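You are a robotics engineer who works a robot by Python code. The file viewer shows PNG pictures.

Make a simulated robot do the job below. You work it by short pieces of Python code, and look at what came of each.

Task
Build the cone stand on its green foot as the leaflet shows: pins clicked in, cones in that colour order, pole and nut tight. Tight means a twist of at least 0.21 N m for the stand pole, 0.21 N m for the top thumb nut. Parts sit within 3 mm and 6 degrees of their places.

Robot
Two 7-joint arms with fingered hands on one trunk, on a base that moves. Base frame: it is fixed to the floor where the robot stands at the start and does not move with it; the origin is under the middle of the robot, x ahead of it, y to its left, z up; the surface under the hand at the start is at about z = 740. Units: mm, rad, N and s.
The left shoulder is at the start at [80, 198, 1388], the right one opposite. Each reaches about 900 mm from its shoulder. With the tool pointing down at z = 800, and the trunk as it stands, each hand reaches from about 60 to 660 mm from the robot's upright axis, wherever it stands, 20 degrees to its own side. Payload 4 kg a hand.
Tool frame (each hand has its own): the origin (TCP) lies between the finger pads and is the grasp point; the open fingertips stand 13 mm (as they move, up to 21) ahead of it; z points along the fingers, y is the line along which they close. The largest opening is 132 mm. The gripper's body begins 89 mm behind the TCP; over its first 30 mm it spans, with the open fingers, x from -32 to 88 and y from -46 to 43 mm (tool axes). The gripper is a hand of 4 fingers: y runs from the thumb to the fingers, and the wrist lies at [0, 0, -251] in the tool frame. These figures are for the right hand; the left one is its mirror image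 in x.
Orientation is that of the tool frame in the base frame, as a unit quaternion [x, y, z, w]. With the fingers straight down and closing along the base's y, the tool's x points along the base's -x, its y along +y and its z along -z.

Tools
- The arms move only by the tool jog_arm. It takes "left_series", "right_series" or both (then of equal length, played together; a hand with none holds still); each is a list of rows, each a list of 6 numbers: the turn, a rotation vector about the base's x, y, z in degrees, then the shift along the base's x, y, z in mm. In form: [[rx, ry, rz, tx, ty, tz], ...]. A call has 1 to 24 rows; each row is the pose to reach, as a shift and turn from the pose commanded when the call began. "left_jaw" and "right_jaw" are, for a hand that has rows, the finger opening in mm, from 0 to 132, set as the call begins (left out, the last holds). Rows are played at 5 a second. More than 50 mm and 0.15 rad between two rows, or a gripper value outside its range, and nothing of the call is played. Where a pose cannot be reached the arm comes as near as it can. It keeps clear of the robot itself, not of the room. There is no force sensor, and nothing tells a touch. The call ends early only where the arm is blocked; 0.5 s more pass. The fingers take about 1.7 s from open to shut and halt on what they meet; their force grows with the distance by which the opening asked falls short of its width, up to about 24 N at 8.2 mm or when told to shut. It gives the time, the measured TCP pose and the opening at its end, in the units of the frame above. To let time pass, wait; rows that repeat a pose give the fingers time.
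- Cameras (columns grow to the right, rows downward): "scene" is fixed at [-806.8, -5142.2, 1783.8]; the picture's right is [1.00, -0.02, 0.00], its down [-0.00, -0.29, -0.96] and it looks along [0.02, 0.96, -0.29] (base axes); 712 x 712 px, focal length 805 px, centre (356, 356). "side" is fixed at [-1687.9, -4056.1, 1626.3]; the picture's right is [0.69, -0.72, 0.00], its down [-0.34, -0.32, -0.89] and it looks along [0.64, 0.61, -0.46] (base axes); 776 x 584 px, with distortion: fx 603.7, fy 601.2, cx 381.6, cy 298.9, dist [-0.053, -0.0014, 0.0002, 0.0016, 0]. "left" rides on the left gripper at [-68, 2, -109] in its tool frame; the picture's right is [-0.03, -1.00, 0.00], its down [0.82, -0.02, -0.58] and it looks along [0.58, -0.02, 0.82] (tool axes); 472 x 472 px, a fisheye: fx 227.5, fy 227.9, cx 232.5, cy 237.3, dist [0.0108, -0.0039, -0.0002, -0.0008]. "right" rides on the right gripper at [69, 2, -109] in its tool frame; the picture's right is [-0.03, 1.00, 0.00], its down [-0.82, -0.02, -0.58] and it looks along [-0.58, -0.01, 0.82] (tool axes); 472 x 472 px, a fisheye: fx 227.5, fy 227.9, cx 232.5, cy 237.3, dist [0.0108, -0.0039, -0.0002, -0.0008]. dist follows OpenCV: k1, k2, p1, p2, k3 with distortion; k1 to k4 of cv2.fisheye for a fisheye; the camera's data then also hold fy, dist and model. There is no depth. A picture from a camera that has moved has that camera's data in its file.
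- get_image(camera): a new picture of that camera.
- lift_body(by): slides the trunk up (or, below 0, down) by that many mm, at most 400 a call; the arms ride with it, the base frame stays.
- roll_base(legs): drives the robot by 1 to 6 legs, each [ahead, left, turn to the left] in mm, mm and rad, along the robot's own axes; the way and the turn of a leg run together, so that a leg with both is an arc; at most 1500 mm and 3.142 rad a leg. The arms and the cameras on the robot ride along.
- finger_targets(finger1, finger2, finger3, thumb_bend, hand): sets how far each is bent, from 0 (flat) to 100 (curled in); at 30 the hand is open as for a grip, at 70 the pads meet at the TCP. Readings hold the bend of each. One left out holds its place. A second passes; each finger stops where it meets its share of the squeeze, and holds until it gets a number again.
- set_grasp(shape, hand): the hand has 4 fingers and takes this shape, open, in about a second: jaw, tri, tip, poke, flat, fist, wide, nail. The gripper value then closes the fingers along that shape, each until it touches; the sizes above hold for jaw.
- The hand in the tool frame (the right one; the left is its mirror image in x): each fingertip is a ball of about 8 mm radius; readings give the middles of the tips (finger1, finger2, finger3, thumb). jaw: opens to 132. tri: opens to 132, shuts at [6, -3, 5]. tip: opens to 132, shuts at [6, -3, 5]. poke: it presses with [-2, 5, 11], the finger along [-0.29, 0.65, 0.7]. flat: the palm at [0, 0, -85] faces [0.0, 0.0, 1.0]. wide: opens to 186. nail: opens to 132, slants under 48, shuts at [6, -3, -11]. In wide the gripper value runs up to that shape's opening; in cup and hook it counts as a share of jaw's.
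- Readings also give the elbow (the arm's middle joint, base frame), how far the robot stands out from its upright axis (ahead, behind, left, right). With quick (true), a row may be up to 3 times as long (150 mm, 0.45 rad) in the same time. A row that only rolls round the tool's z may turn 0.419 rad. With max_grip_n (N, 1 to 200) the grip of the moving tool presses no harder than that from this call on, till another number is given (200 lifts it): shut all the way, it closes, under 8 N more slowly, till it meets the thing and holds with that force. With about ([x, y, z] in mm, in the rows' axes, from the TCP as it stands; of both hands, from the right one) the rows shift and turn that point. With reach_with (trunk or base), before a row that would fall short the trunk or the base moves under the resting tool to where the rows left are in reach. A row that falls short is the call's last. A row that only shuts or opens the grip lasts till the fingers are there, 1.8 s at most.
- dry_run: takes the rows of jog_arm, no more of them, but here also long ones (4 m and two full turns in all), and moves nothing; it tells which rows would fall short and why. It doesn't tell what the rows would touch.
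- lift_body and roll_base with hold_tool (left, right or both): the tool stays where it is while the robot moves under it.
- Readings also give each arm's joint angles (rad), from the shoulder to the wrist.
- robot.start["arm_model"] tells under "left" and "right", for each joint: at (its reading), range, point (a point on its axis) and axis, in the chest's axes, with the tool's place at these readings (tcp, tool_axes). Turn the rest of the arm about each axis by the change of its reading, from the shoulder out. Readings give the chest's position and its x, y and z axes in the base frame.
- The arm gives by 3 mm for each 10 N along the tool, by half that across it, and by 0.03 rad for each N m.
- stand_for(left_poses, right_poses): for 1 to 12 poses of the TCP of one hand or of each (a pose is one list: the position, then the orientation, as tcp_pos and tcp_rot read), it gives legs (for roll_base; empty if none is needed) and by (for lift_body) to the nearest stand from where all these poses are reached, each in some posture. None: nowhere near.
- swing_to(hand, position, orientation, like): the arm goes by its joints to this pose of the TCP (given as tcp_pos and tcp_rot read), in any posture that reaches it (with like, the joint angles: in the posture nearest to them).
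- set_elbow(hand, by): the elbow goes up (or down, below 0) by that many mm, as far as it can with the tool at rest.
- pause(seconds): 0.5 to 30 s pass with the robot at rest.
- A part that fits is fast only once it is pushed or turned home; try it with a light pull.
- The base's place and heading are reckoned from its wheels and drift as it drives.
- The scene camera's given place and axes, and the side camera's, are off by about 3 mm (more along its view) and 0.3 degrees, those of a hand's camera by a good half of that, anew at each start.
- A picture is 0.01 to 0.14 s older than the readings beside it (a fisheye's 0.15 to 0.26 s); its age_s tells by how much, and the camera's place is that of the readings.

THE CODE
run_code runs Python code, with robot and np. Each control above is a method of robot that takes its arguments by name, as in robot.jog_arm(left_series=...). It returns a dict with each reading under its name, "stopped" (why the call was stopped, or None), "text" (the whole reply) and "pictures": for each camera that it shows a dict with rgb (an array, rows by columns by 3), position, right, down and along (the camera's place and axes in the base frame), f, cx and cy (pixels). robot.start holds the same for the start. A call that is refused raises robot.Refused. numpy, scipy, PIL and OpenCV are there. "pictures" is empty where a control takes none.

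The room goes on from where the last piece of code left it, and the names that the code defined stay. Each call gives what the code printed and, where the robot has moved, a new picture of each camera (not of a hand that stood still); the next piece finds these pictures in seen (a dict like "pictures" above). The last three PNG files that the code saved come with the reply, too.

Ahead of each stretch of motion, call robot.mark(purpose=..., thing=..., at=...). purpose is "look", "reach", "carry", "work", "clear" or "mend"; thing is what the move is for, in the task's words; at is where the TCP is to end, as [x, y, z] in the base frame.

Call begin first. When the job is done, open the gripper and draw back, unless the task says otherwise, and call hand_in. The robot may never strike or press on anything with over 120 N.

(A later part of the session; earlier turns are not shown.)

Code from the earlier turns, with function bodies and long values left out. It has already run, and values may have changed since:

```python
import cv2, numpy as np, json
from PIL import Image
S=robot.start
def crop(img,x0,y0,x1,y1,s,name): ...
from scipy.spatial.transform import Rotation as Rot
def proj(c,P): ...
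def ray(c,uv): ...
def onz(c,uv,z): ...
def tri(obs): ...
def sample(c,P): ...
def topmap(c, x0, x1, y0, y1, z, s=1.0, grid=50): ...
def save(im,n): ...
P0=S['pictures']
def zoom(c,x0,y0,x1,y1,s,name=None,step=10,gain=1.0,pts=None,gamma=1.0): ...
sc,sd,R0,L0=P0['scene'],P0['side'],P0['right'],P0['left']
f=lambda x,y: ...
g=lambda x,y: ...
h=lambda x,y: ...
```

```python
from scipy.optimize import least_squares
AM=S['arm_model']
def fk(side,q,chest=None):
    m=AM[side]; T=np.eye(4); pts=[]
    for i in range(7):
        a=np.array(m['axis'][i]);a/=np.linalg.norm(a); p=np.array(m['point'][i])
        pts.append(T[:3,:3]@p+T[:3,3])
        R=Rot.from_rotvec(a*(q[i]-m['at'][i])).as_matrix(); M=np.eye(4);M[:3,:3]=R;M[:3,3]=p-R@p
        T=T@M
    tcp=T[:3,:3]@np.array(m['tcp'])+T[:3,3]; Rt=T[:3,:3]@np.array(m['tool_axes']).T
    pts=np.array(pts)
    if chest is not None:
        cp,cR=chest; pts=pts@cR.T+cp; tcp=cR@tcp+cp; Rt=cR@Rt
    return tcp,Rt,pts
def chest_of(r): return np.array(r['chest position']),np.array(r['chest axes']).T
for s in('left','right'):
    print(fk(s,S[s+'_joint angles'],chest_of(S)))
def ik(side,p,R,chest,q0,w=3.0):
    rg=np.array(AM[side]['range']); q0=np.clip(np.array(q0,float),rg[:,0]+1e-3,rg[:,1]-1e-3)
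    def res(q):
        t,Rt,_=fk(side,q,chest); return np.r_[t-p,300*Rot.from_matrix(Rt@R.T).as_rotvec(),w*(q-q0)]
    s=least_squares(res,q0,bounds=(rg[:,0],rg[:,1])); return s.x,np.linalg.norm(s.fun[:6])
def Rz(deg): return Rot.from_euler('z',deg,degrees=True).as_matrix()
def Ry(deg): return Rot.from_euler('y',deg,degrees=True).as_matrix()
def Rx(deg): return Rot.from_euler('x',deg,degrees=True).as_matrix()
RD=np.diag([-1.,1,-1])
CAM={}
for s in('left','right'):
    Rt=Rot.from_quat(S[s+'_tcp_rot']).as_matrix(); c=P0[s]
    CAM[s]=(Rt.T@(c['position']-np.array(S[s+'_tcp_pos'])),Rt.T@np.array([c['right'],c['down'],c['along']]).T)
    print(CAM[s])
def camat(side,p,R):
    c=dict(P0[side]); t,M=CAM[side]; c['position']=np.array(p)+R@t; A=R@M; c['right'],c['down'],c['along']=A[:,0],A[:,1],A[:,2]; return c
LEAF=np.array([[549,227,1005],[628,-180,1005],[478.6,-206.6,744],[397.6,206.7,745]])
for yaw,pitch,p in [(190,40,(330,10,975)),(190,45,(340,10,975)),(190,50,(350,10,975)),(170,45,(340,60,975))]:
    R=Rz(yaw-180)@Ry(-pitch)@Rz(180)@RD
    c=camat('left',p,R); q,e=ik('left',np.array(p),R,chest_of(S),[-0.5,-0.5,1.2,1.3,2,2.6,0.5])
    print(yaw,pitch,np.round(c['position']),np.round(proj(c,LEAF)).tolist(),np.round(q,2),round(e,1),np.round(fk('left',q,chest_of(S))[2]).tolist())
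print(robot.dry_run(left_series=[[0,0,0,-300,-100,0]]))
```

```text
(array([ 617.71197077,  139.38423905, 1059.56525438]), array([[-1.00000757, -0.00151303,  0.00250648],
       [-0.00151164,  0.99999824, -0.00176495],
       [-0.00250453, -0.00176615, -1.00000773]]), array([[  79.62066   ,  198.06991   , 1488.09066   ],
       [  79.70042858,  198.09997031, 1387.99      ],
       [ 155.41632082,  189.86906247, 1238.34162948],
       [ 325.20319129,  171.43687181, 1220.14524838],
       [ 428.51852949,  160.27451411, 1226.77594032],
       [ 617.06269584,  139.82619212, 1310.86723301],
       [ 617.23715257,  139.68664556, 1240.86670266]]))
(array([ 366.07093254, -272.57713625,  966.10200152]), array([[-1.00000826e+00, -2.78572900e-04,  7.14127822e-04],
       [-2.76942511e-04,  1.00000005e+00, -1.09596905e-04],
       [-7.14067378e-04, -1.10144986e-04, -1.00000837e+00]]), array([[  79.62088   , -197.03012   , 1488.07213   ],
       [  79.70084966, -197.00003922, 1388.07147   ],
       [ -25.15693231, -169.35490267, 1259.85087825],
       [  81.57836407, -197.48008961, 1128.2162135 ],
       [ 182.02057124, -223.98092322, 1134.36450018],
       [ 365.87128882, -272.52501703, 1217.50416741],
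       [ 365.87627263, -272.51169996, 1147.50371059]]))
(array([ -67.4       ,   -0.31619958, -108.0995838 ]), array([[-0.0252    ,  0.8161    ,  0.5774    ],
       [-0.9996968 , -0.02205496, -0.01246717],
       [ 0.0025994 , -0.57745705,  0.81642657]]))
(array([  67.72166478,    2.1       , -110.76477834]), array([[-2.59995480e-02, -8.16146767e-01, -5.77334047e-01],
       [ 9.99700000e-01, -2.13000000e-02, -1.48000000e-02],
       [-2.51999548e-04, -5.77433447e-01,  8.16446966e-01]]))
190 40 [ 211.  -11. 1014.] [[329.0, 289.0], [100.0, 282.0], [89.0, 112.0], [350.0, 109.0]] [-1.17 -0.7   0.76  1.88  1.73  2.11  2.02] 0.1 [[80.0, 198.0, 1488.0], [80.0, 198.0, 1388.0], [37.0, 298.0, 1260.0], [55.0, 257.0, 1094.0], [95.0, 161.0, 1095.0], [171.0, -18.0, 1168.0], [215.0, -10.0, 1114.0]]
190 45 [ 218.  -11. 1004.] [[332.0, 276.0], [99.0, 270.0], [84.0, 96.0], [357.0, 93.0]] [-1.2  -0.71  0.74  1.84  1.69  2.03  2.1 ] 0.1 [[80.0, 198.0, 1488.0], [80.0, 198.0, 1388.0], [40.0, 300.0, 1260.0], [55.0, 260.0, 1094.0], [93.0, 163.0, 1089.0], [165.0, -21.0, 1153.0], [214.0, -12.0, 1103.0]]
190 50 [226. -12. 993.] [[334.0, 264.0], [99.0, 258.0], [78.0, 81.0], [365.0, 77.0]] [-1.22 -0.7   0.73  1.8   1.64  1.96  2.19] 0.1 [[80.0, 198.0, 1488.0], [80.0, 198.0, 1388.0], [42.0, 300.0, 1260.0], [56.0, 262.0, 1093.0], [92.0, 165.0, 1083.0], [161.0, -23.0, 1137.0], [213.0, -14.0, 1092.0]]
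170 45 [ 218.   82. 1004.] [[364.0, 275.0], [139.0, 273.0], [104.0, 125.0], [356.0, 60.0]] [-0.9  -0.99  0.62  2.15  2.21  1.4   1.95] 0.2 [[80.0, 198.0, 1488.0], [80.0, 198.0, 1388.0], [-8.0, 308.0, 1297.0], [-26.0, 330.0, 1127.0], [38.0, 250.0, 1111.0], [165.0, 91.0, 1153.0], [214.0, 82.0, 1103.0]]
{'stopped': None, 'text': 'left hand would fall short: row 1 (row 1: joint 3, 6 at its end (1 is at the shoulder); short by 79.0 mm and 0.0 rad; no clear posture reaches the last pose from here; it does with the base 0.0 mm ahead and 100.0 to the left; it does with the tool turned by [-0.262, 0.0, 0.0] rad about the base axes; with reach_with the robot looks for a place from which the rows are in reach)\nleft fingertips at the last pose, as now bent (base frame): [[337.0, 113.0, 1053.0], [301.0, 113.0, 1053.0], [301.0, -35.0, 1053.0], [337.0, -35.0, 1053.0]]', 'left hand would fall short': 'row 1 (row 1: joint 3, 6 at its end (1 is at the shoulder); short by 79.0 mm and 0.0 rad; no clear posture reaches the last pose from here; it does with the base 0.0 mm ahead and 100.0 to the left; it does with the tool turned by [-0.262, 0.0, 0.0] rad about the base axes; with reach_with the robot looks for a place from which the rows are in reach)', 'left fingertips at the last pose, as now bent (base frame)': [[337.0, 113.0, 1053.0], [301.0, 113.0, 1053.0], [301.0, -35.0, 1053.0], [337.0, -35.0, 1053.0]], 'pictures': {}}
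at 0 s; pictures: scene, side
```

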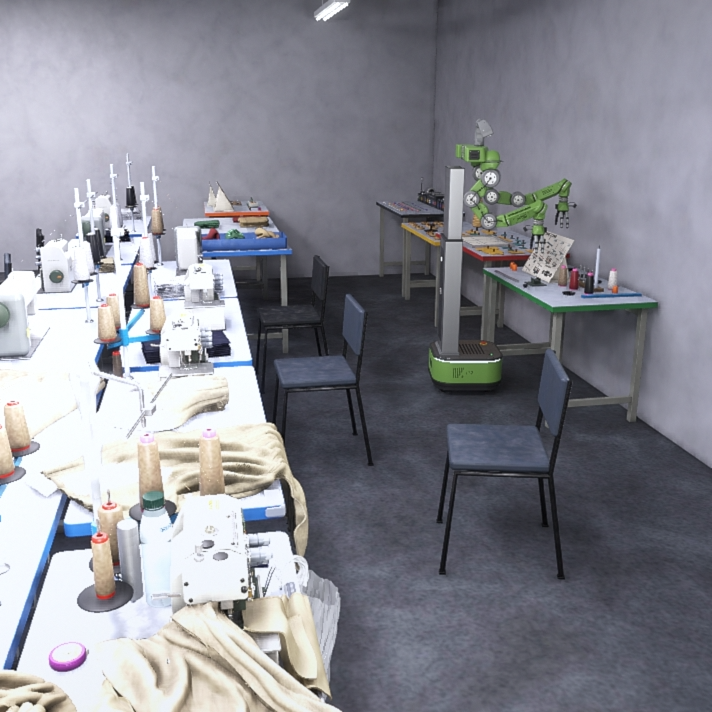

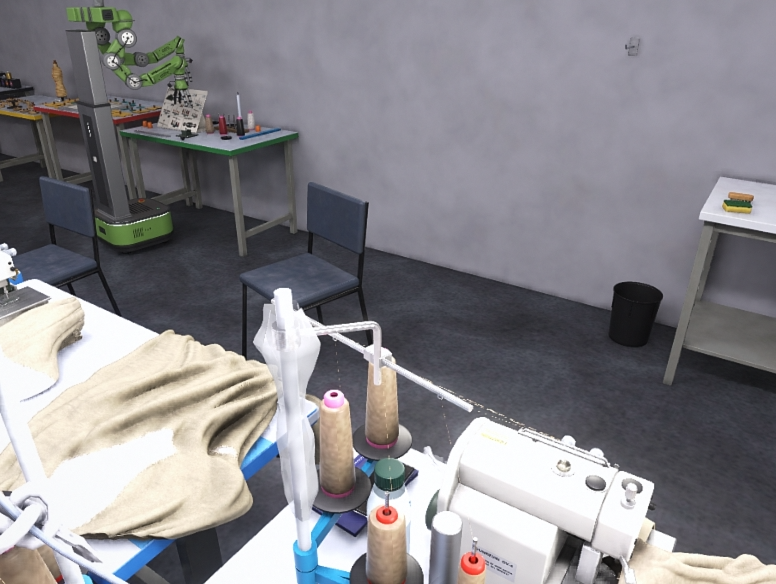

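```python
# planar workspace for tool down: radius from shoulder vs TCP drop under the shoulder
import itertools
j2=np.linspace(-1.15,2.16,120)[:,None,None]; j3=np.linspace(-.453,1.658,80)[None,:,None]; j4=np.linspace(.035,2.565,100)[None,None,:]
a1=j2-np.pi/2; a2=a1+j3+np.radians(12.3); p5=a1+j3+j4; a3=p5-np.radians(6.6)
rr=168*np.cos(a1)+172*np.cos(a2)+307*np.cos(a3); zz=168*np.sin(a1)+172*np.sin(a2)+307*np.sin(a3)-251
ok=p5<np.radians(27)
for d in range(200,900,50):
    m=ok&(abs(zz+d)<5)&(rr>0)
    if m.any(): print(d,round(rr[m].min()),round(rr[m].max()))
print(robot.dry_run(right_series=[[0,-40,0,0,250,-30]])['text'])
for yaw,pitch,p in [(10,40,(350,-20,950)),(20,40,(360,-50,950)),(20,35,(360,-50,940)),(25,40,(370,-70,940))]:
    R=Rz(yaw)@Ry(-pitch)@RD
    c=camat('right',p,R); q,e=ik('right',np.array(p),R,chest_of(S),S['right_joint angles'])
    print(yaw,pitch,np.round(c['position']),np.round(proj(c,LEAF)).tolist(),np.round(q,2),round(e,1),np.round(fk('right',q,chest_of(S))[2]).tolist())
```

```text
200 496 645
250 462 647
300 423 645
350 243 640
400 74 630
450 51 617
500 4 599
550 0 576
600 0 547
650 0 513
700 0 470
750 0 417
800 0 349
850 0 256
every row is in reach
right fingertips at the last pose, as now bent (base frame): [[357.0, 51.0, 920.0], [385.0, 51.0, 943.0], [385.0, -97.0, 943.0], [357.0, -97.0, 920.0]]
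10 40 [228. -39. 991.] [[357.0, 296.0], [119.0, 301.0], [97.0, 120.0], [374.0, 111.0]] [-0.93 -0.84  0.66  1.99  2.21  1.55  1.88] 0.2 [[80.0, -197.0, 1488.0], [80.0, -197.0, 1388.0], [5.0, -297.0, 1276.0], [8.0, -292.0, 1104.0], [70.0, -209.0, 1093.0], [191.0, -48.0, 1143.0], [235.0, -40.0, 1089.0]]
20 40 [244. -90. 991.] [[342.0, 297.0], [103.0, 300.0], [96.0, 102.0], [371.0, 127.0]] [-0.62 -0.94  0.66  2.05  2.59  1.29  1.51] 0.2 [[80.0, -197.0, 1488.0], [80.0, -197.0, 1388.0], [-31.0, -276.0, 1289.0], [-41.0, -283.0, 1118.0], [43.0, -223.0, 1102.0], [208.0, -105.0, 1143.0], [251.0, -90.0, 1089.0]]
20 35 [247. -89. 992.] [[345.0, 315.0], [101.0, 317.0], [98.0, 117.0], [370.0, 143.0]] [-0.59 -0.9   0.69  2.01  2.58  1.43  1.42] 0.2 [[80.0, -197.0, 1488.0], [80.0, -197.0, 1388.0], [-29.0, -270.0, 1283.0], [-29.0, -270.0, 1112.0], [57.0, -212.0, 1099.0], [225.0, -99.0, 1146.0], [262.0, -86.0, 1089.0]]
25 40 [ 258. -120.  981.] [[338.0, 302.0], [99.0, 307.0], [99.0, 95.0], [373.0, 139.0]] [-0.39 -0.96  0.67  2.02  2.85  1.21  1.18] 0.2 [[80.0, -197.0, 1488.0], [80.0, -197.0, 1388.0], [-48.0, -249.0, 1292.0], [-61.0, -254.0, 1121.0], [34.0, -216.0, 1101.0], [224.0, -138.0, 1133.0], [264.0, -119.0, 1079.0]]
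at 0 s; pictures: scene, side
```

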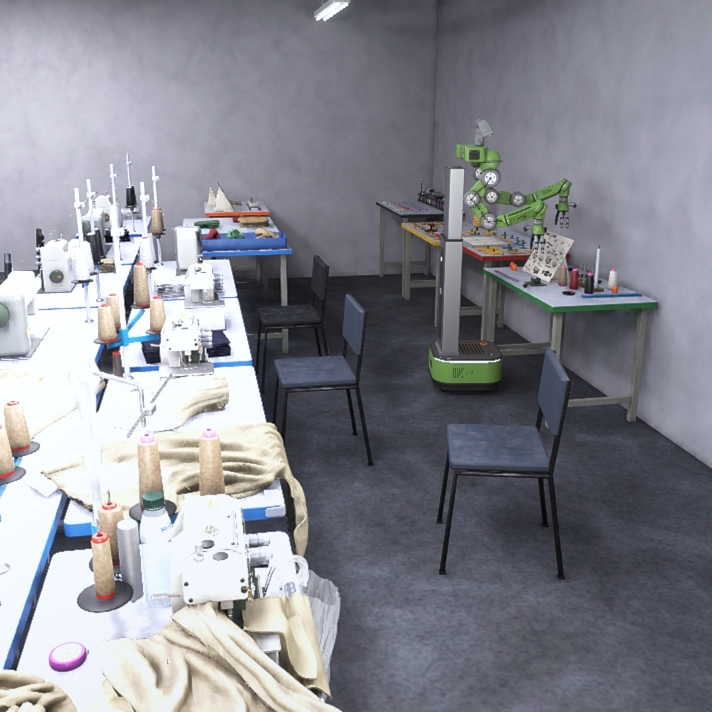

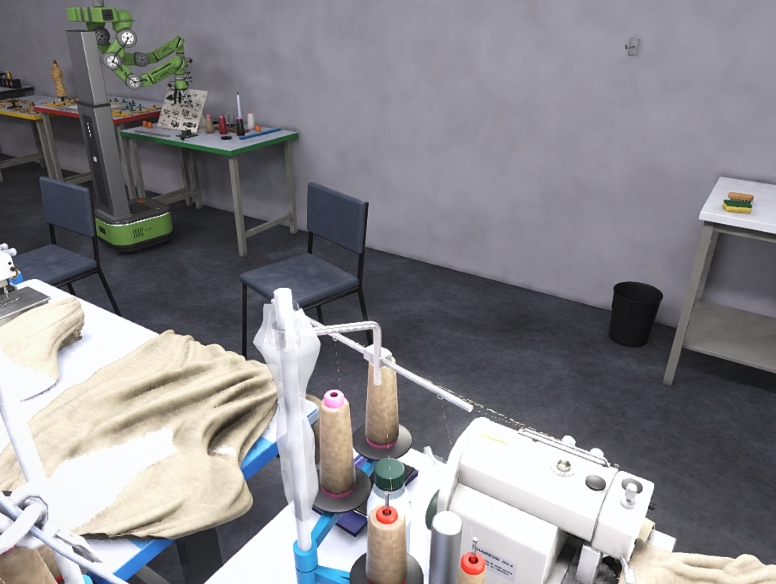

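```python
from scipy.spatial.transform import Slerp
from scipy.interpolate import PchipInterpolator
def pose_of(r,s): return np.array(r[s+'_tcp_pos'],float),Rot.from_quat(r[s+'_tcp_rot']).as_matrix()
CMD={s:(pose_of(S,s)[0],RD.copy()) for s in('left','right')}
LOG=[]; LAST=S
def path(p0,R0_,wps,step=42.,rstep=0.125,n=None,ease=True,rnd=25.):
    # wps: list of (p,R); polyline with rounded corners, sampled evenly in 'effort'
    Ps=[np.array(p0,float)]+[np.array(w[0],float) for w in wps]; Rs=[R0_]+[w[1] for w in wps]
    dp=[];dR=[]
    for i in range(len(Ps)-1):
        L=np.linalg.norm(Ps[i+1]-Ps[i]); rv=Rot.from_matrix(Rs[i+1]@Rs[i].T).as_rotvec()
        m=max(2,int(max(L/1.0,np.linalg.norm(rv)/0.003)))
        t=np.arange(m)/m
        dp.append(Ps[i]+t[:,None]*(Ps[i+1]-Ps[i])); dR.append((Rot.from_rotvec(t[:,None]*rv)*Rot.from_matrix(Rs[i])).as_quat())
    dp=np.vstack(dp+[Ps[-1][None]]); dq=np.vstack(dR+[Rot.from_matrix(Rs[-1]).as_quat()[None]])
    for i in range(1,len(dq)):
        if dq[i]@dq[i-1]<0: dq[i]*=-1
    if len(wps)>1 and rnd>0:
        N=len(dp); sp=dp.copy(); sq=dq.copy()
        for i in range(N):
            k=int(min(rnd,i,N-1-i)); sp[i]=dp[i-k:i+k+1].mean(0); sq[i]=dq[i-k:i+k+1].mean(0)
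        dp,dq=sp,sq/np.linalg.norm(sq,axis=1,keepdims=True)
    RR=Rot.from_quat(dq)
    e=np.maximum(np.linalg.norm(np.diff(dp,axis=0),axis=1)/step,(RR[1:]*RR[:-1].inv()).magnitude()/rstep)+1e-9
    cum=np.r_[0,np.cumsum(e)]; tot=cum[-1]
    nn=max(1,int(np.ceil(tot+(1.0 if ease and tot>1.5 else 0)-1e-6)))
    if n: nn=max(nn,n)
    w=np.ones(nn)
    if ease and nn>=3: w[0]=.55;w[-1]=.45
    tt=np.cumsum(w)/w.sum()*tot
    out=[]
    for t in tt:
        x=np.interp(t,cum,np.arange(len(cum))); i=min(int(x),len(cum)-2); fr=x-i
        q=dq[i]*(1-fr)+dq[i+1]*fr
        out.append((dp[i]*(1-fr)+dp[i+1]*fr,Rot.from_quat(q).as_matrix()))
    out[-1]=(Ps[-1],Rs[-1]); return out
def rows_of(side,poses):
    p0,R0_=CMD[side]
    return [[float(v) for v in np.r_[np.degrees(Rot.from_matrix(R@R0_.T).as_rotvec()),p-p0]] for p,R in poses]
def report(r,sides=('right',)):
    print('t',r['time'],'stopped',r['stopped'],{k:v for k,v in r.items() if 'short' in k or 'block' in k})
    for s in sides:
        p,R=pose_of(r,s); print(s,'p',p,'err',np.round(p-CMD[s][0],1),'rot err deg',np.round(np.degrees(Rot.from_matrix(R@CMD[s][1].T).as_rotvec()),2),'gap',r[s+'_finger_gap'],'q',r[s+'_joint angles'],'elbow',r[s+'_elbow'])
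    print('chest',r['chest position'],'base',r['robot x, y, heading'])
def play(poses,jaw={},quiet=False,**kw):
    global LAST
    n=len(next(iter(poses.values()))); k=int(np.ceil(n/24)); m=int(np.ceil(n/k))
    for i in range(0,n,m):
        a={}
        for s in poses:
            a[s+'_series']=rows_of(s,poses[s][i:i+m])
            if s in jaw and i==0: a[s+'_jaw']=jaw[s]
        r=robot.jog_arm(**a,**kw); LAST=r
        bad=r['stopped'] or any('short' in k_ for k_ in r)
        for s in poses: CMD[s]=poses[s][i:i+m][-1]
        r['cmd']={s:CMD[s] for s in CMD}; LOG.append(r)
        if bad: print('!!!',r['text']); break
    if not quiet: report(r,tuple(poses))
    return r
def plan(w,**kw):
    ps={s:path(*CMD[s],w[s],**kw) for s in w}; n=max(len(v) for v in ps.values()); kw['n']=n
    return {s:path(*CMD[s],w[s],**kw) for s in w}
def dry(poses):
    a={}
    for s in poses:
        ps=poses[s]; idx=np.unique(np.round(np.linspace(0,len(ps)-1,min(24,len(ps)))).astype(int)); a[s+'_series']=rows_of(s,[ps[i] for i in idx])
    return robot.dry_run(**a)['text']
Rl=Rz(14)@Ry(-52)@RD; pl=np.array([372,-32,962.])
c=camat('right',pl,Rl); print(np.round(c['position']),np.round(proj(c,LEAF)).tolist())
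ps=plan({'right':[(pl,Rl)]}); t=dry(ps); print(len(ps['right']),t)
if t.startswith('every row'):
    robot.mark(purpose='look',thing='leaflet',at=pl.tolist())
    r=play(ps); print(r['text'])
    c=r['pictures']['right']; zoom(c,40,20,440,320,3.2,'a.png',step=0)
    Image.open('a.png').rotate(180).save('a.png')
```

```text
[246. -61. 977.] [[354.0, 261.0], [112.0, 267.0], [84.0, 73.0], [387.0, 79.0]]
9 every row is in reach
right fingertips at the last pose, as now bent (base frame): [[347.0, 38.0, 946.0], [368.0, 44.0, 975.0], [404.0, -100.0, 975.0], [382.0, -105.0, 946.0]]
!!! time: 0.8
left_tcp_pos: [621.5, 137.3, 1057.9]
left_tcp_rot: [0.0, 1.0, -0.001, -0.001]
left_finger_gap: 131.7
left_shape: jaw
left_bend: [30.0, 30.0, 30.0, 30.0]
left_fingertips: [[-17.7, 73.6, 4.8], [17.9, 73.3, 4.6], [17.8, -73.9, 4.1], [-17.8, -74.8, 5.0]]
left_joint angles: [-0.108, 0.475, 0.778, 0.733, 2.056, 2.627, -2.548]
left_elbow: [329.2, 171.8, 1217.1]
right_tcp_pos: [369.7, -272.6, 965.4]
right_tcp_rot: [-0.002, 1.0, 0.0, 0.003]
right_finger_gap: 131.8
right_shape: jaw
right_bend: [30.0, 30.0, 30.0, 30.0]
right_fingertips: [[18.3, 74.1, 5.3], [-18.1, 74.1, 4.6], [-17.5, -73.6, 5.1], [17.8, -73.8, 4.6]]
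right_joint angles: [0.255, -0.698, 1.178, 1.51, 2.066, 2.618, 0.234]
right_elbow: [78.9, -198.3, 1128.3]
right joints allow a turn about the tool's z of: [2.967, 0.0]
trunk travel left (down, up): [-797.0, 43.0]
robot x, y, heading: [2.2, -1.9, 0.003]
stands out: [716.0, 275.0, 275.0, 355.0]
chest position: [3.0, -0.1, 1387.9]
chest axes: [[1.0, 0.0, -0.0024], [0.0, 1.0, 0.0004], [0.0024, -0.0004, 1.0]]
stopped in row 2 (right hand): the arm was blocked (arm near the robot's body); the commanded pose is now the measured one
t 0.8 stopped stopped in row 2 (right hand): the arm was blocked (arm near the robot's body); the commanded pose is now the measured one {}
right p [ 369.7 -272.6  965.4] err [  -2.3 -240.6    3.4] rot err deg [ -6.41  51.38 -12.82] gap 131.8 q [0.255, -0.698, 1.178, 1.51, 2.066, 2.618, 0.234] elbow [78.9, -198.3, 1128.3]
chest [3.0, -0.1, 1387.9] base [2.2, -1.9, 0.003]
time: 0.8
left_tcp_pos: [621.5, 137.3, 1057.9]
left_tcp_rot: [0.0, 1.0, -0.001, -0.001]
left_finger_gap: 131.7
left_shape: jaw
left_bend: [30.0, 30.0, 30.0, 30.0]
left_fingertips: [[-17.7, 73.6, 4.8], [17.9, 73.3, 4.6], [17.8, -73.9, 4.1], [-17.8, -74.8, 5.0]]
left_joint angles: [-0.108, 0.475, 0.778, 0.733, 2.056, 2.627, -2.548]
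left_elbow: [329.2, 171.8, 1217.1]
right_tcp_pos: [369.7, -272.6, 965.4]
right_tcp_rot: [-0.002, 1.0, 0.0, 0.003]
right_finger_gap: 131.8
right_shape: jaw
right_bend: [30.0, 30.0, 30.0, 30.0]
right_fingertips: [[18.3, 74.1, 5.3], [-18.1, 74.1, 4.6], [-17.5, -73.6, 5.1], [17.8, -73.8, 4.6]]
right_joint angles: [0.255, -0.698, 1.178, 1.51, 2.066, 2.618, 0.234]
right_elbow: [78.9, -198.3, 1128.3]
right joints allow a turn about the tool's z of: [2.967, 0.0]
trunk travel left (down, up): [-797.0, 43.0]
robot x, y, heading: [2.2, -1.9, 0.003]
stands out: [716.0, 275.0, 275.0, 355.0]
chest position: [3.0, -0.1, 1387.9]
chest axes: [[1.0, 0.0, -0.0024], [0.0, 1.0, 0.0004], [0.0024, -0.0004, 1.0]]
stopped in row 2 (right hand): the arm was blocked (arm near the robot's body); the commanded pose is now the measured one
Traceback (most recent call last):
  File "code6", line 75, in <module>
    c=r['pictures']['right']; zoom(c,40,20,440,320,3.2,'a.png',step=0)
      ~~~~~~~~~~~~~^^^^^^^^^
KeyError: 'right'
at 1 s; pictures: scene, side
```

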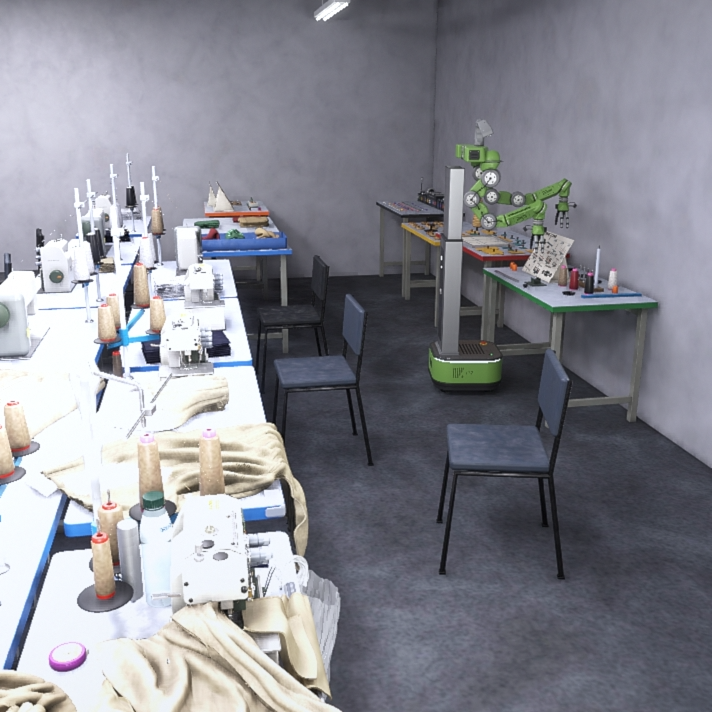

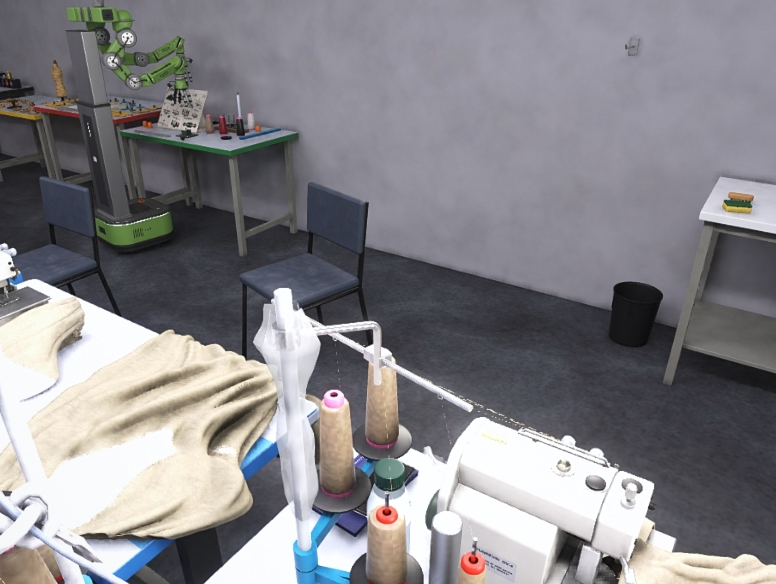

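```python
def resync(r,s): CMD[s]=pose_of(r,s)
resync(LAST,'right')
w=[(np.array([385,-150,960.]),Rz(6)@Ry(-3)@RD),(np.array([385,-60,960.]),Rz(12)@Ry(-22)@RD),(pl+[3,5,0],Rz(12)@Ry(-48)@RD)]
ps=plan({'right':w}); t=dry(ps); print(len(ps['right']),t)
q=LAST['right_joint angles']
for p,R in ps['right']:
    q,e=ik('right',p,R,chest_of(LAST),q); print(np.round(q,2),round(e,1),np.round(fk('right',q,chest_of(LAST))[2][2]))
if t.startswith('every row'):
    robot.mark(purpose='look',thing='leaflet',at=w[-1][0].tolist())
    r=play(ps)
    if 'right' in r['pictures']:
        c=r['pictures']['right']; zoom(c,40,20,440,320,3.2,'a.png',step=0)
        Image.open('a.png').rotate(180).save('a.png')
```

```text
11 every row is in reach
right fingertips at the last pose, as now bent (base frame): [[350.0, 45.0, 945.0], [373.0, 50.0, 972.0], [404.0, -95.0, 972.0], [381.0, -100.0, 945.0]]
[ 0.19 -0.69  1.15  1.53  2.07  2.61  0.29] 0.0 [ -25. -178. 1258.]
[ 0.06 -0.67  1.1   1.57  2.08  2.6   0.4 ] 0.0 [ -24. -191. 1257.]
[-0.07 -0.64  1.06  1.6   2.09  2.59  0.5 ] 0.0 [ -20. -205. 1253.]
[-0.2  -0.61  0.96  1.68  2.15  2.51  0.66] 0.0 [ -14. -217. 1250.]
[-0.31 -0.61  0.84  1.82  2.25  2.33  0.85] 0.0 [ -11. -227. 1250.]
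[-0.44 -0.61  0.75  1.91  2.32  2.15  1.04] 0.0 [  -7. -238. 1250.]
[-0.54 -0.63  0.66  2.    2.36  1.96  1.22] 0.0 [  -5. -248. 1252.]
[-0.62 -0.67  0.58  2.07  2.38  1.77  1.4 ] 0.0 [  -5. -257. 1256.]
[-0.71 -0.7   0.5   2.12  2.36  1.58  1.59] 0.0 [  -2. -268. 1260.]
[-0.81 -0.72  0.43  2.14  2.29  1.41  1.8 ] 0.0 [   4. -278. 1262.]
[-0.86 -0.73  0.4   2.14  2.24  1.35  1.89] 0.0 [   7. -282. 1263.]
t 4.2 stopped None {}
right p [373.3 -25.1 961.8] err [-1.7  1.9 -0.2] rot err deg [ 0.15 -0.17  0.12] gap 131.8 q [-0.888, -0.681, 0.311, 2.196, 2.217, 1.377, 1.902] elbow [-5.8, -301.0, 1086.6]
chest [2.2, 0.2, 1387.9] base [2.2, -1.9, 0.003]
at 4 s; pictures: scene, right, side
```

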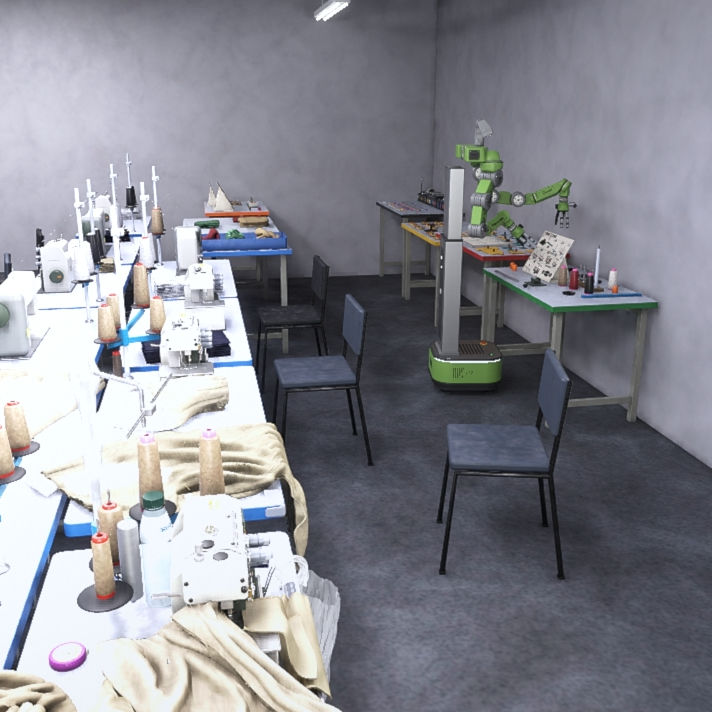

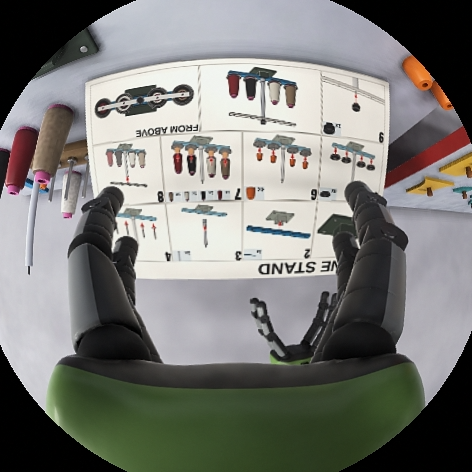

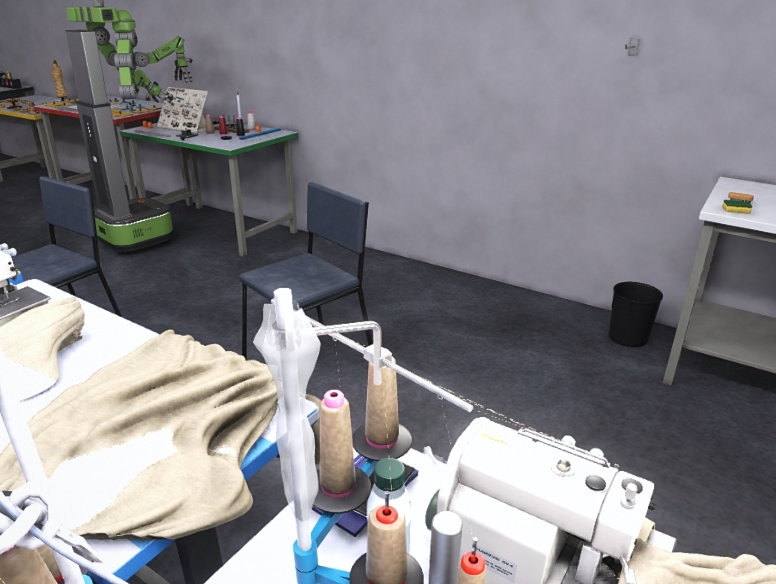

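```python
print(r['pictures'].keys(), seen.keys())
def avgpic(cam,n=4):
    cs=[robot.get_image(camera=cam)['pictures'][cam] for _ in range(n)]
    c=dict(cs[-1]); c['rgb']=np.mean([x['rgb'].astype(float) for x in cs],0).round().astype(np.uint8); c['all']=[x['position'] for x in cs]; return c
R1=avgpic('right',4); print(R1['all'],seen['right']['position'])
def planemap(c,O,ex,ey,w,h,s):
    A,B=np.meshgrid(np.arange(0,w,1/s),np.arange(0,h,1/s))
    return sample(c,O+A[...,None]*ex+B[...,None]*ey)
ex=LEAF[1]-LEAF[0];ex/=np.linalg.norm(ex); ey=LEAF[3]-LEAF[0]; ey/=np.linalg.norm(ey)
im=planemap(R1,LEAF[0]-10*ex-10*ey,ex,ey,440,325,3.2); save(im,'a.png')
save(planemap(R1,LEAF[0]+100*ex+105*ey,ex,ey,320,200,4.6),'b.png')
save(planemap(R1,LEAF[0]+60*ex+20*ey,ex,ey,340,110,4.4),'c.png')
```

```text
dict_keys([]) dict_keys(['scene', 'right', 'left', 'side'])
[array([249.6, -50. , 984.1]), array([249.6, -50. , 984.1]), array([249.6, -50. , 984.1]), array([249.6, -50. , 984.1])] [249.6 -50.  984.1]
at 4 s; pictures: a.png, b.png, c.png
```

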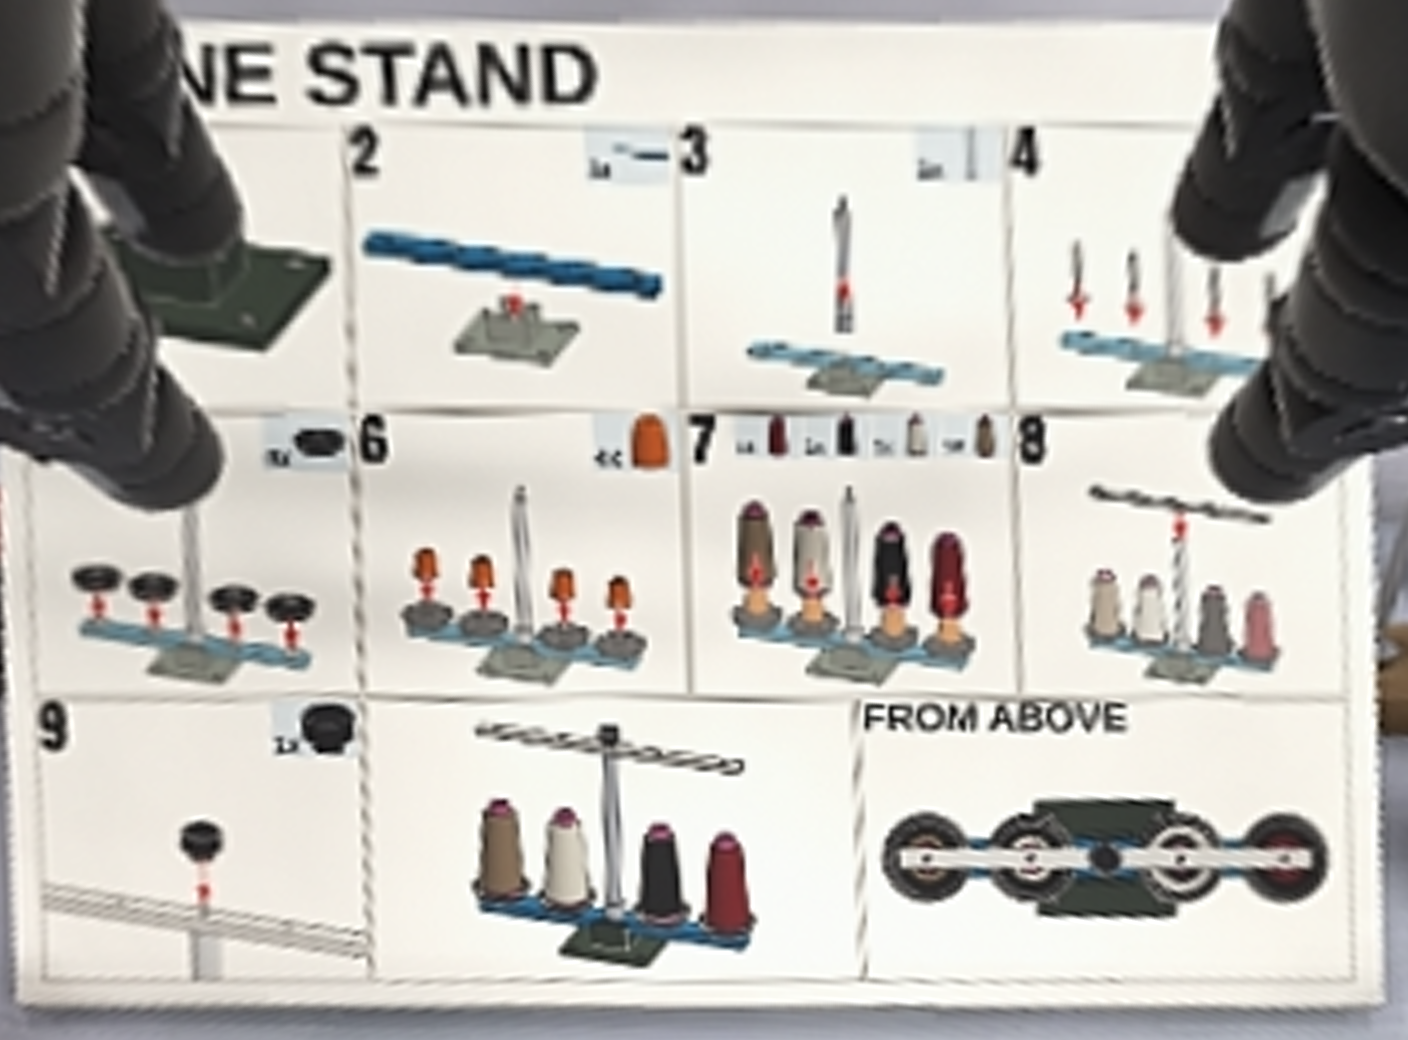

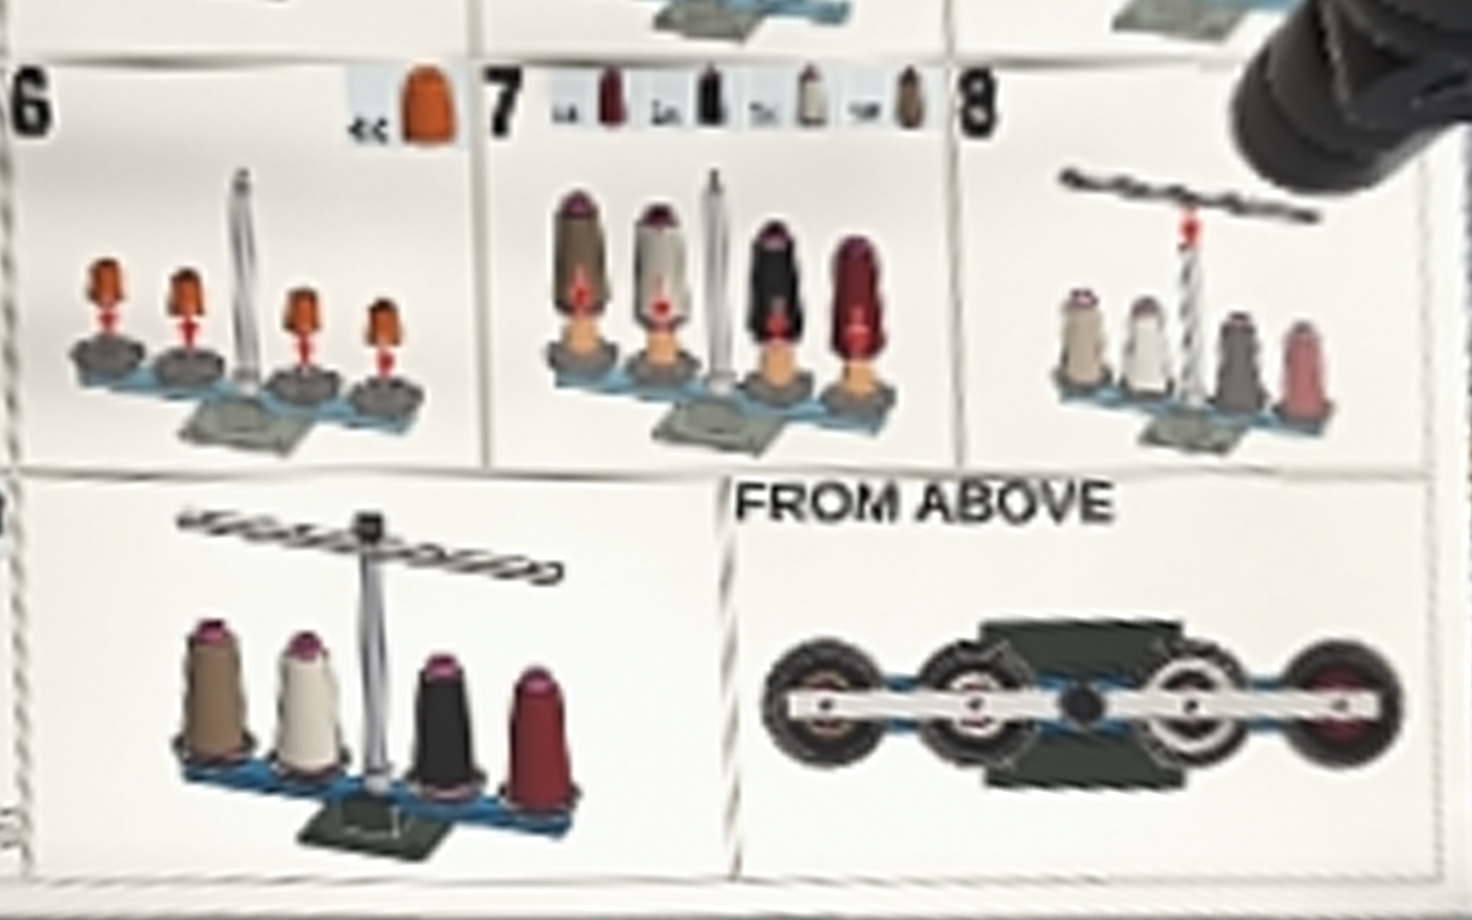

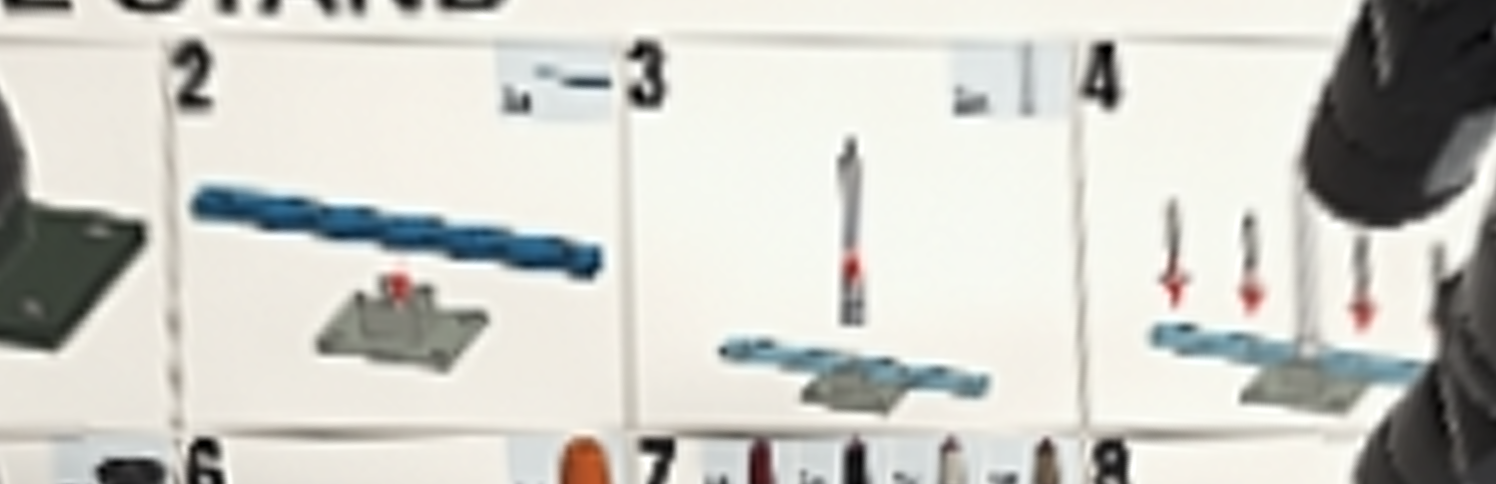

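```python
TH=10.0; RT=Rz(TH)
def W(u,v,z=0.): return RT@np.array([u,v,z],float)
def UV(p): return np.asarray(p)@RT
for n,a,b in [('pin4 collar',(262,294),(407,138.5)),('pin4 top',(265.5,329.5),(435,151)),('pin3 top',(238.5,333),(450.5,152.5)),('pin2 collar',(215,300.3),(437,140.3)),('pin2 top',(212.3,335.5),(463.5,154)),('pin1 collar',(193,302.5),(449.5,141.5))]:
    p,e=tri([(R0,a),(L0,b)]); print(n,np.round(UV(p),1),e)
wl=[(np.array([540,330,1075.]),Rz(32)@RD),(np.array([380,440,1040.]),Rz(70)@RD),(np.array([270,480,1000.]),Rz(90)@RD)]
wr=[(np.array([385,-70,965.]),Rz(10)@Ry(-22)@RD),(np.array([380,-150,975.]),Rz(4)@Ry(-4)@RD),(np.array([372,-205,980.]),RD)]
ps=plan({'left':wl,'right':wr}); t=dry(ps); print(len(ps['right']),t)
for s in ps:
    q=LAST[s+'_joint angles']
    for p,R in ps[s][1::2]:
        q,e=ik(s,p,R,chest_of(LAST),q); print(s,np.round(q,2),round(e,1),np.round(fk(s,q,chest_of(LAST))[2][2]))
if t.startswith('every row'):
    robot.mark(purpose='reach',thing='blue bar',at=[803,-591,755])
    r=play(ps)
```

```text
pin4 collar [ 615.1 -332.6  767.5] [array([-0.47,  0.62]), array([-0.67,  0.2 ])]
pin4 top [ 615.3 -333.6  854. ] [array([-0.47,  0.68]), array([-0.73,  0.11])]
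pin3 top [ 615.3 -383.5  854.3] [array([-0.41,  0.63]), array([-0.65,  0.04])]
pin2 collar [ 617.2 -433.7  766.4] [array([-0.55,  0.78]), array([-0.78,  0.11])]
pin2 top [ 615.3 -433.3  854.1] [array([-0.29,  0.47]), array([-0.46, -0.01])]
pin1 collar [ 618.2 -484.4  765.8] [array([-0.66,  0.97]), array([-0.94,  0.07])]
15 every row is in reach
left fingertips at the last pose, as now bent (base frame): [[194.0, 498.0, 995.0], [195.0, 462.0, 995.0], [343.0, 462.0, 995.0], [342.0, 498.0, 995.0]]
right fingertips at the last pose, as now bent (base frame): [[352.0, -130.0, 975.0], [388.0, -130.0, 975.0], [388.0, -278.0, 975.0], [352.0, -278.0, 975.0]]
left [-0.01  0.34  0.93  0.75  1.98  2.72 -2.56] 0.0 [ 135.  198. 1230.]
left [ 0.14  0.2   1.11  0.74  1.9   2.8  -2.57] 0.0 [ 112.  203. 1223.]
left [ 0.29  0.08  1.23  0.75  1.85  2.85 -2.56] 0.0 [  93.  202. 1221.]
left [ 0.42 -0.14  1.37  0.83  1.84  2.86 -2.46] 0.0 [  58.  189. 1222.]
left [ 0.57 -0.31  1.43  0.94  1.84  2.86 -2.37] 0.0 [  36.  171. 1228.]
left [ 0.74 -0.44  1.41  1.09  1.84  2.86 -2.31] 0.0 [  26.  150. 1236.]
left [ 0.93 -0.53  1.31  1.28  1.88  2.82 -2.24] 0.0 [  28.  130. 1243.]
right [-0.76 -0.66  0.37  2.19  2.32  1.51  1.69] 0.0 [   4. -268. 1256.]
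right [-0.64 -0.64  0.47  2.15  2.37  1.72  1.46] 0.0 [-1.000e+00 -2.560e+02  1.253e+03]
right [-0.54 -0.6   0.58  2.07  2.35  1.96  1.24] 0.0 [  -3. -245. 1250.]
right [-0.42 -0.59  0.7   1.97  2.28  2.19  1.04] 0.0 [  -6. -235. 1249.]
right [-0.29 -0.62  0.87  1.84  2.19  2.41  0.82] 0.0 [ -14. -225. 1251.]
right [-0.16 -0.67  1.07  1.64  2.08  2.59  0.6 ] 0.0 [ -23. -213. 1256.]
right [-0.01 -0.73  1.22  1.52  2.02  2.67  0.44] 0.0 [ -32. -198. 1263.]
t 8.1 stopped None {}
left p [ 271.3  479.6 1000.8] err [ 1.3 -0.4  0.8] rot err deg [-0.08  0.08 -0.16] gap 131.7 q [0.983, -0.642, 1.449, 1.166, 2.077, 2.599, -2.047] elbow [107.0, 235.1, 1167.2]
right p [ 369.2 -204.4  979.4] err [-2.8  0.6 -0.6] rot err deg [ 0.   -0.34  0.23] gap 131.8 q [0.023, -0.681, 1.133, 1.59, 1.927, 2.775, 0.328] elbow [79.0, -197.9, 1124.8]
chest [0.5, -0.1, 1389.8] base [2.2, -1.9, 0.003]
at 8 s; pictures: scene, right, left, side
```

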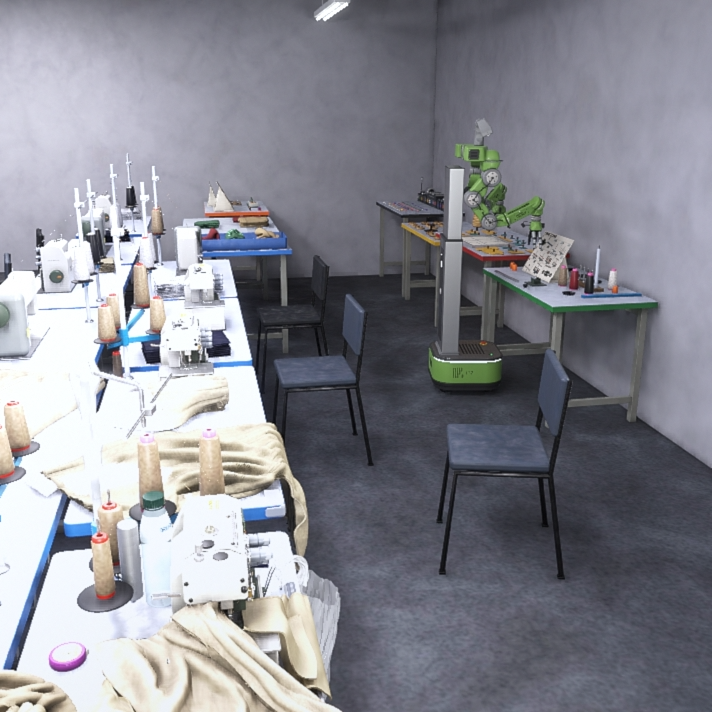

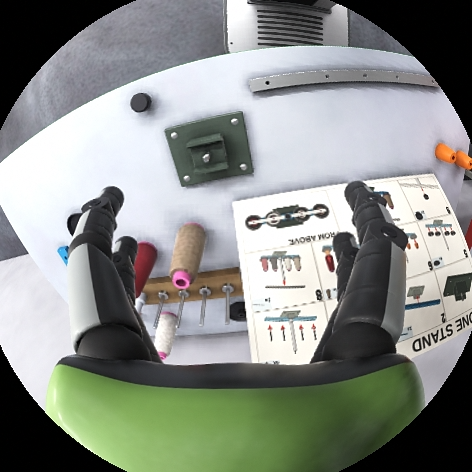

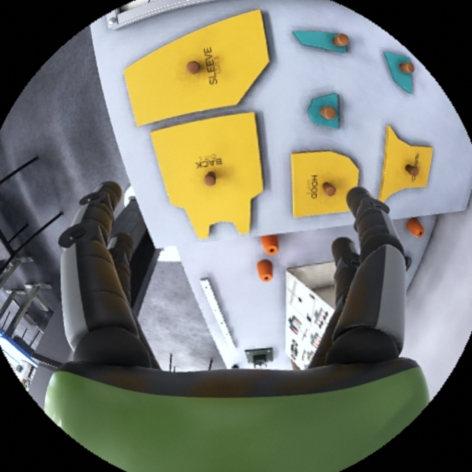

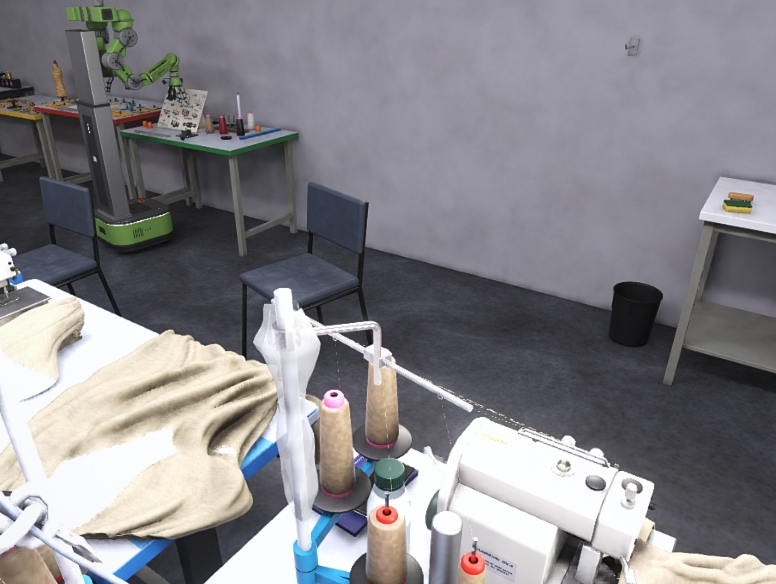

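```python
PICS={'R0':R0,'L0':L0,'R1':R1}
def snap(name,cam='right',n=3):
    c=avgpic(cam,n); c['rd']=LAST; c['cmd']=CMD[cam]; c['side']=cam; PICS[name]=c; return c
R2=snap('R2'); L2=snap('L2','left')
def drive(x,y,h):
    global LAST
    x0,y0,h0=LAST['robot x, y, heading']; d=Rz(-np.degrees(h0))[:2,:2]@np.array([x-x0,y-y0]); th=h-h0
    V=np.eye(2) if abs(th)<1e-6 else np.array([[np.sin(th),-(1-np.cos(th))],[1-np.cos(th),np.sin(th)]])/th
    a=np.linalg.solve(V,d); r=robot.roll_base(legs=[[float(a[0]),float(a[1]),float(th)]]); 
    x1,y1,h1=r['robot x, y, heading']; Rr=Rz(np.degrees(h1-h0))
    for s in CMD: CMD[s]=(Rr@(CMD[s][0]-[x0,y0,0])+[x1,y1,0],Rr@CMD[s][1])
    LAST=r; r['cmd']=dict(CMD); LOG.append(r); report(r,('left','right')); return r
def lift(by):
    global LAST
    z0=LAST['chest position'][2]; r=robot.lift_body(by=by); dz=r['chest position'][2]-z0
    for s in CMD: CMD[s]=(CMD[s][0]+[0,0,dz],CMD[s][1])
    LAST=r; r['cmd']=dict(CMD); LOG.append(r); report(r,('left','right')); return r
b=W(120,-320); r=drive(b[0],b[1],np.radians(TH))
R3=snap('R3'); L3=snap('L3','left')
zoom(R3,0,0,472,472,2.5,'a.png',step=0)
```

```text
t 10.9 stopped None {}
left p [353.5 229.2 999.7] err [ 4.5 -1.2 -0.3] rot err deg [-0.03  0.32  0.05] gap 131.7 q [0.981, -0.639, 1.445, 1.168, 2.079, 2.599, -2.046] elbow [231.7, -41.3, 1164.9]
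right p [ 568.5 -430.   979.1] err [ 3.7 -2.3 -0.9] rot err deg [ 0.02 -0.23  0.3 ] gap 131.8 q [0.023, -0.684, 1.136, 1.59, 1.925, 2.777, 0.328] elbow [281.0, -470.9, 1124.4]
chest [172.0, -291.3, 1389.7] base [166.1, -289.7, 0.172]
at 11 s; pictures: scene, right, left, side, a.png
```

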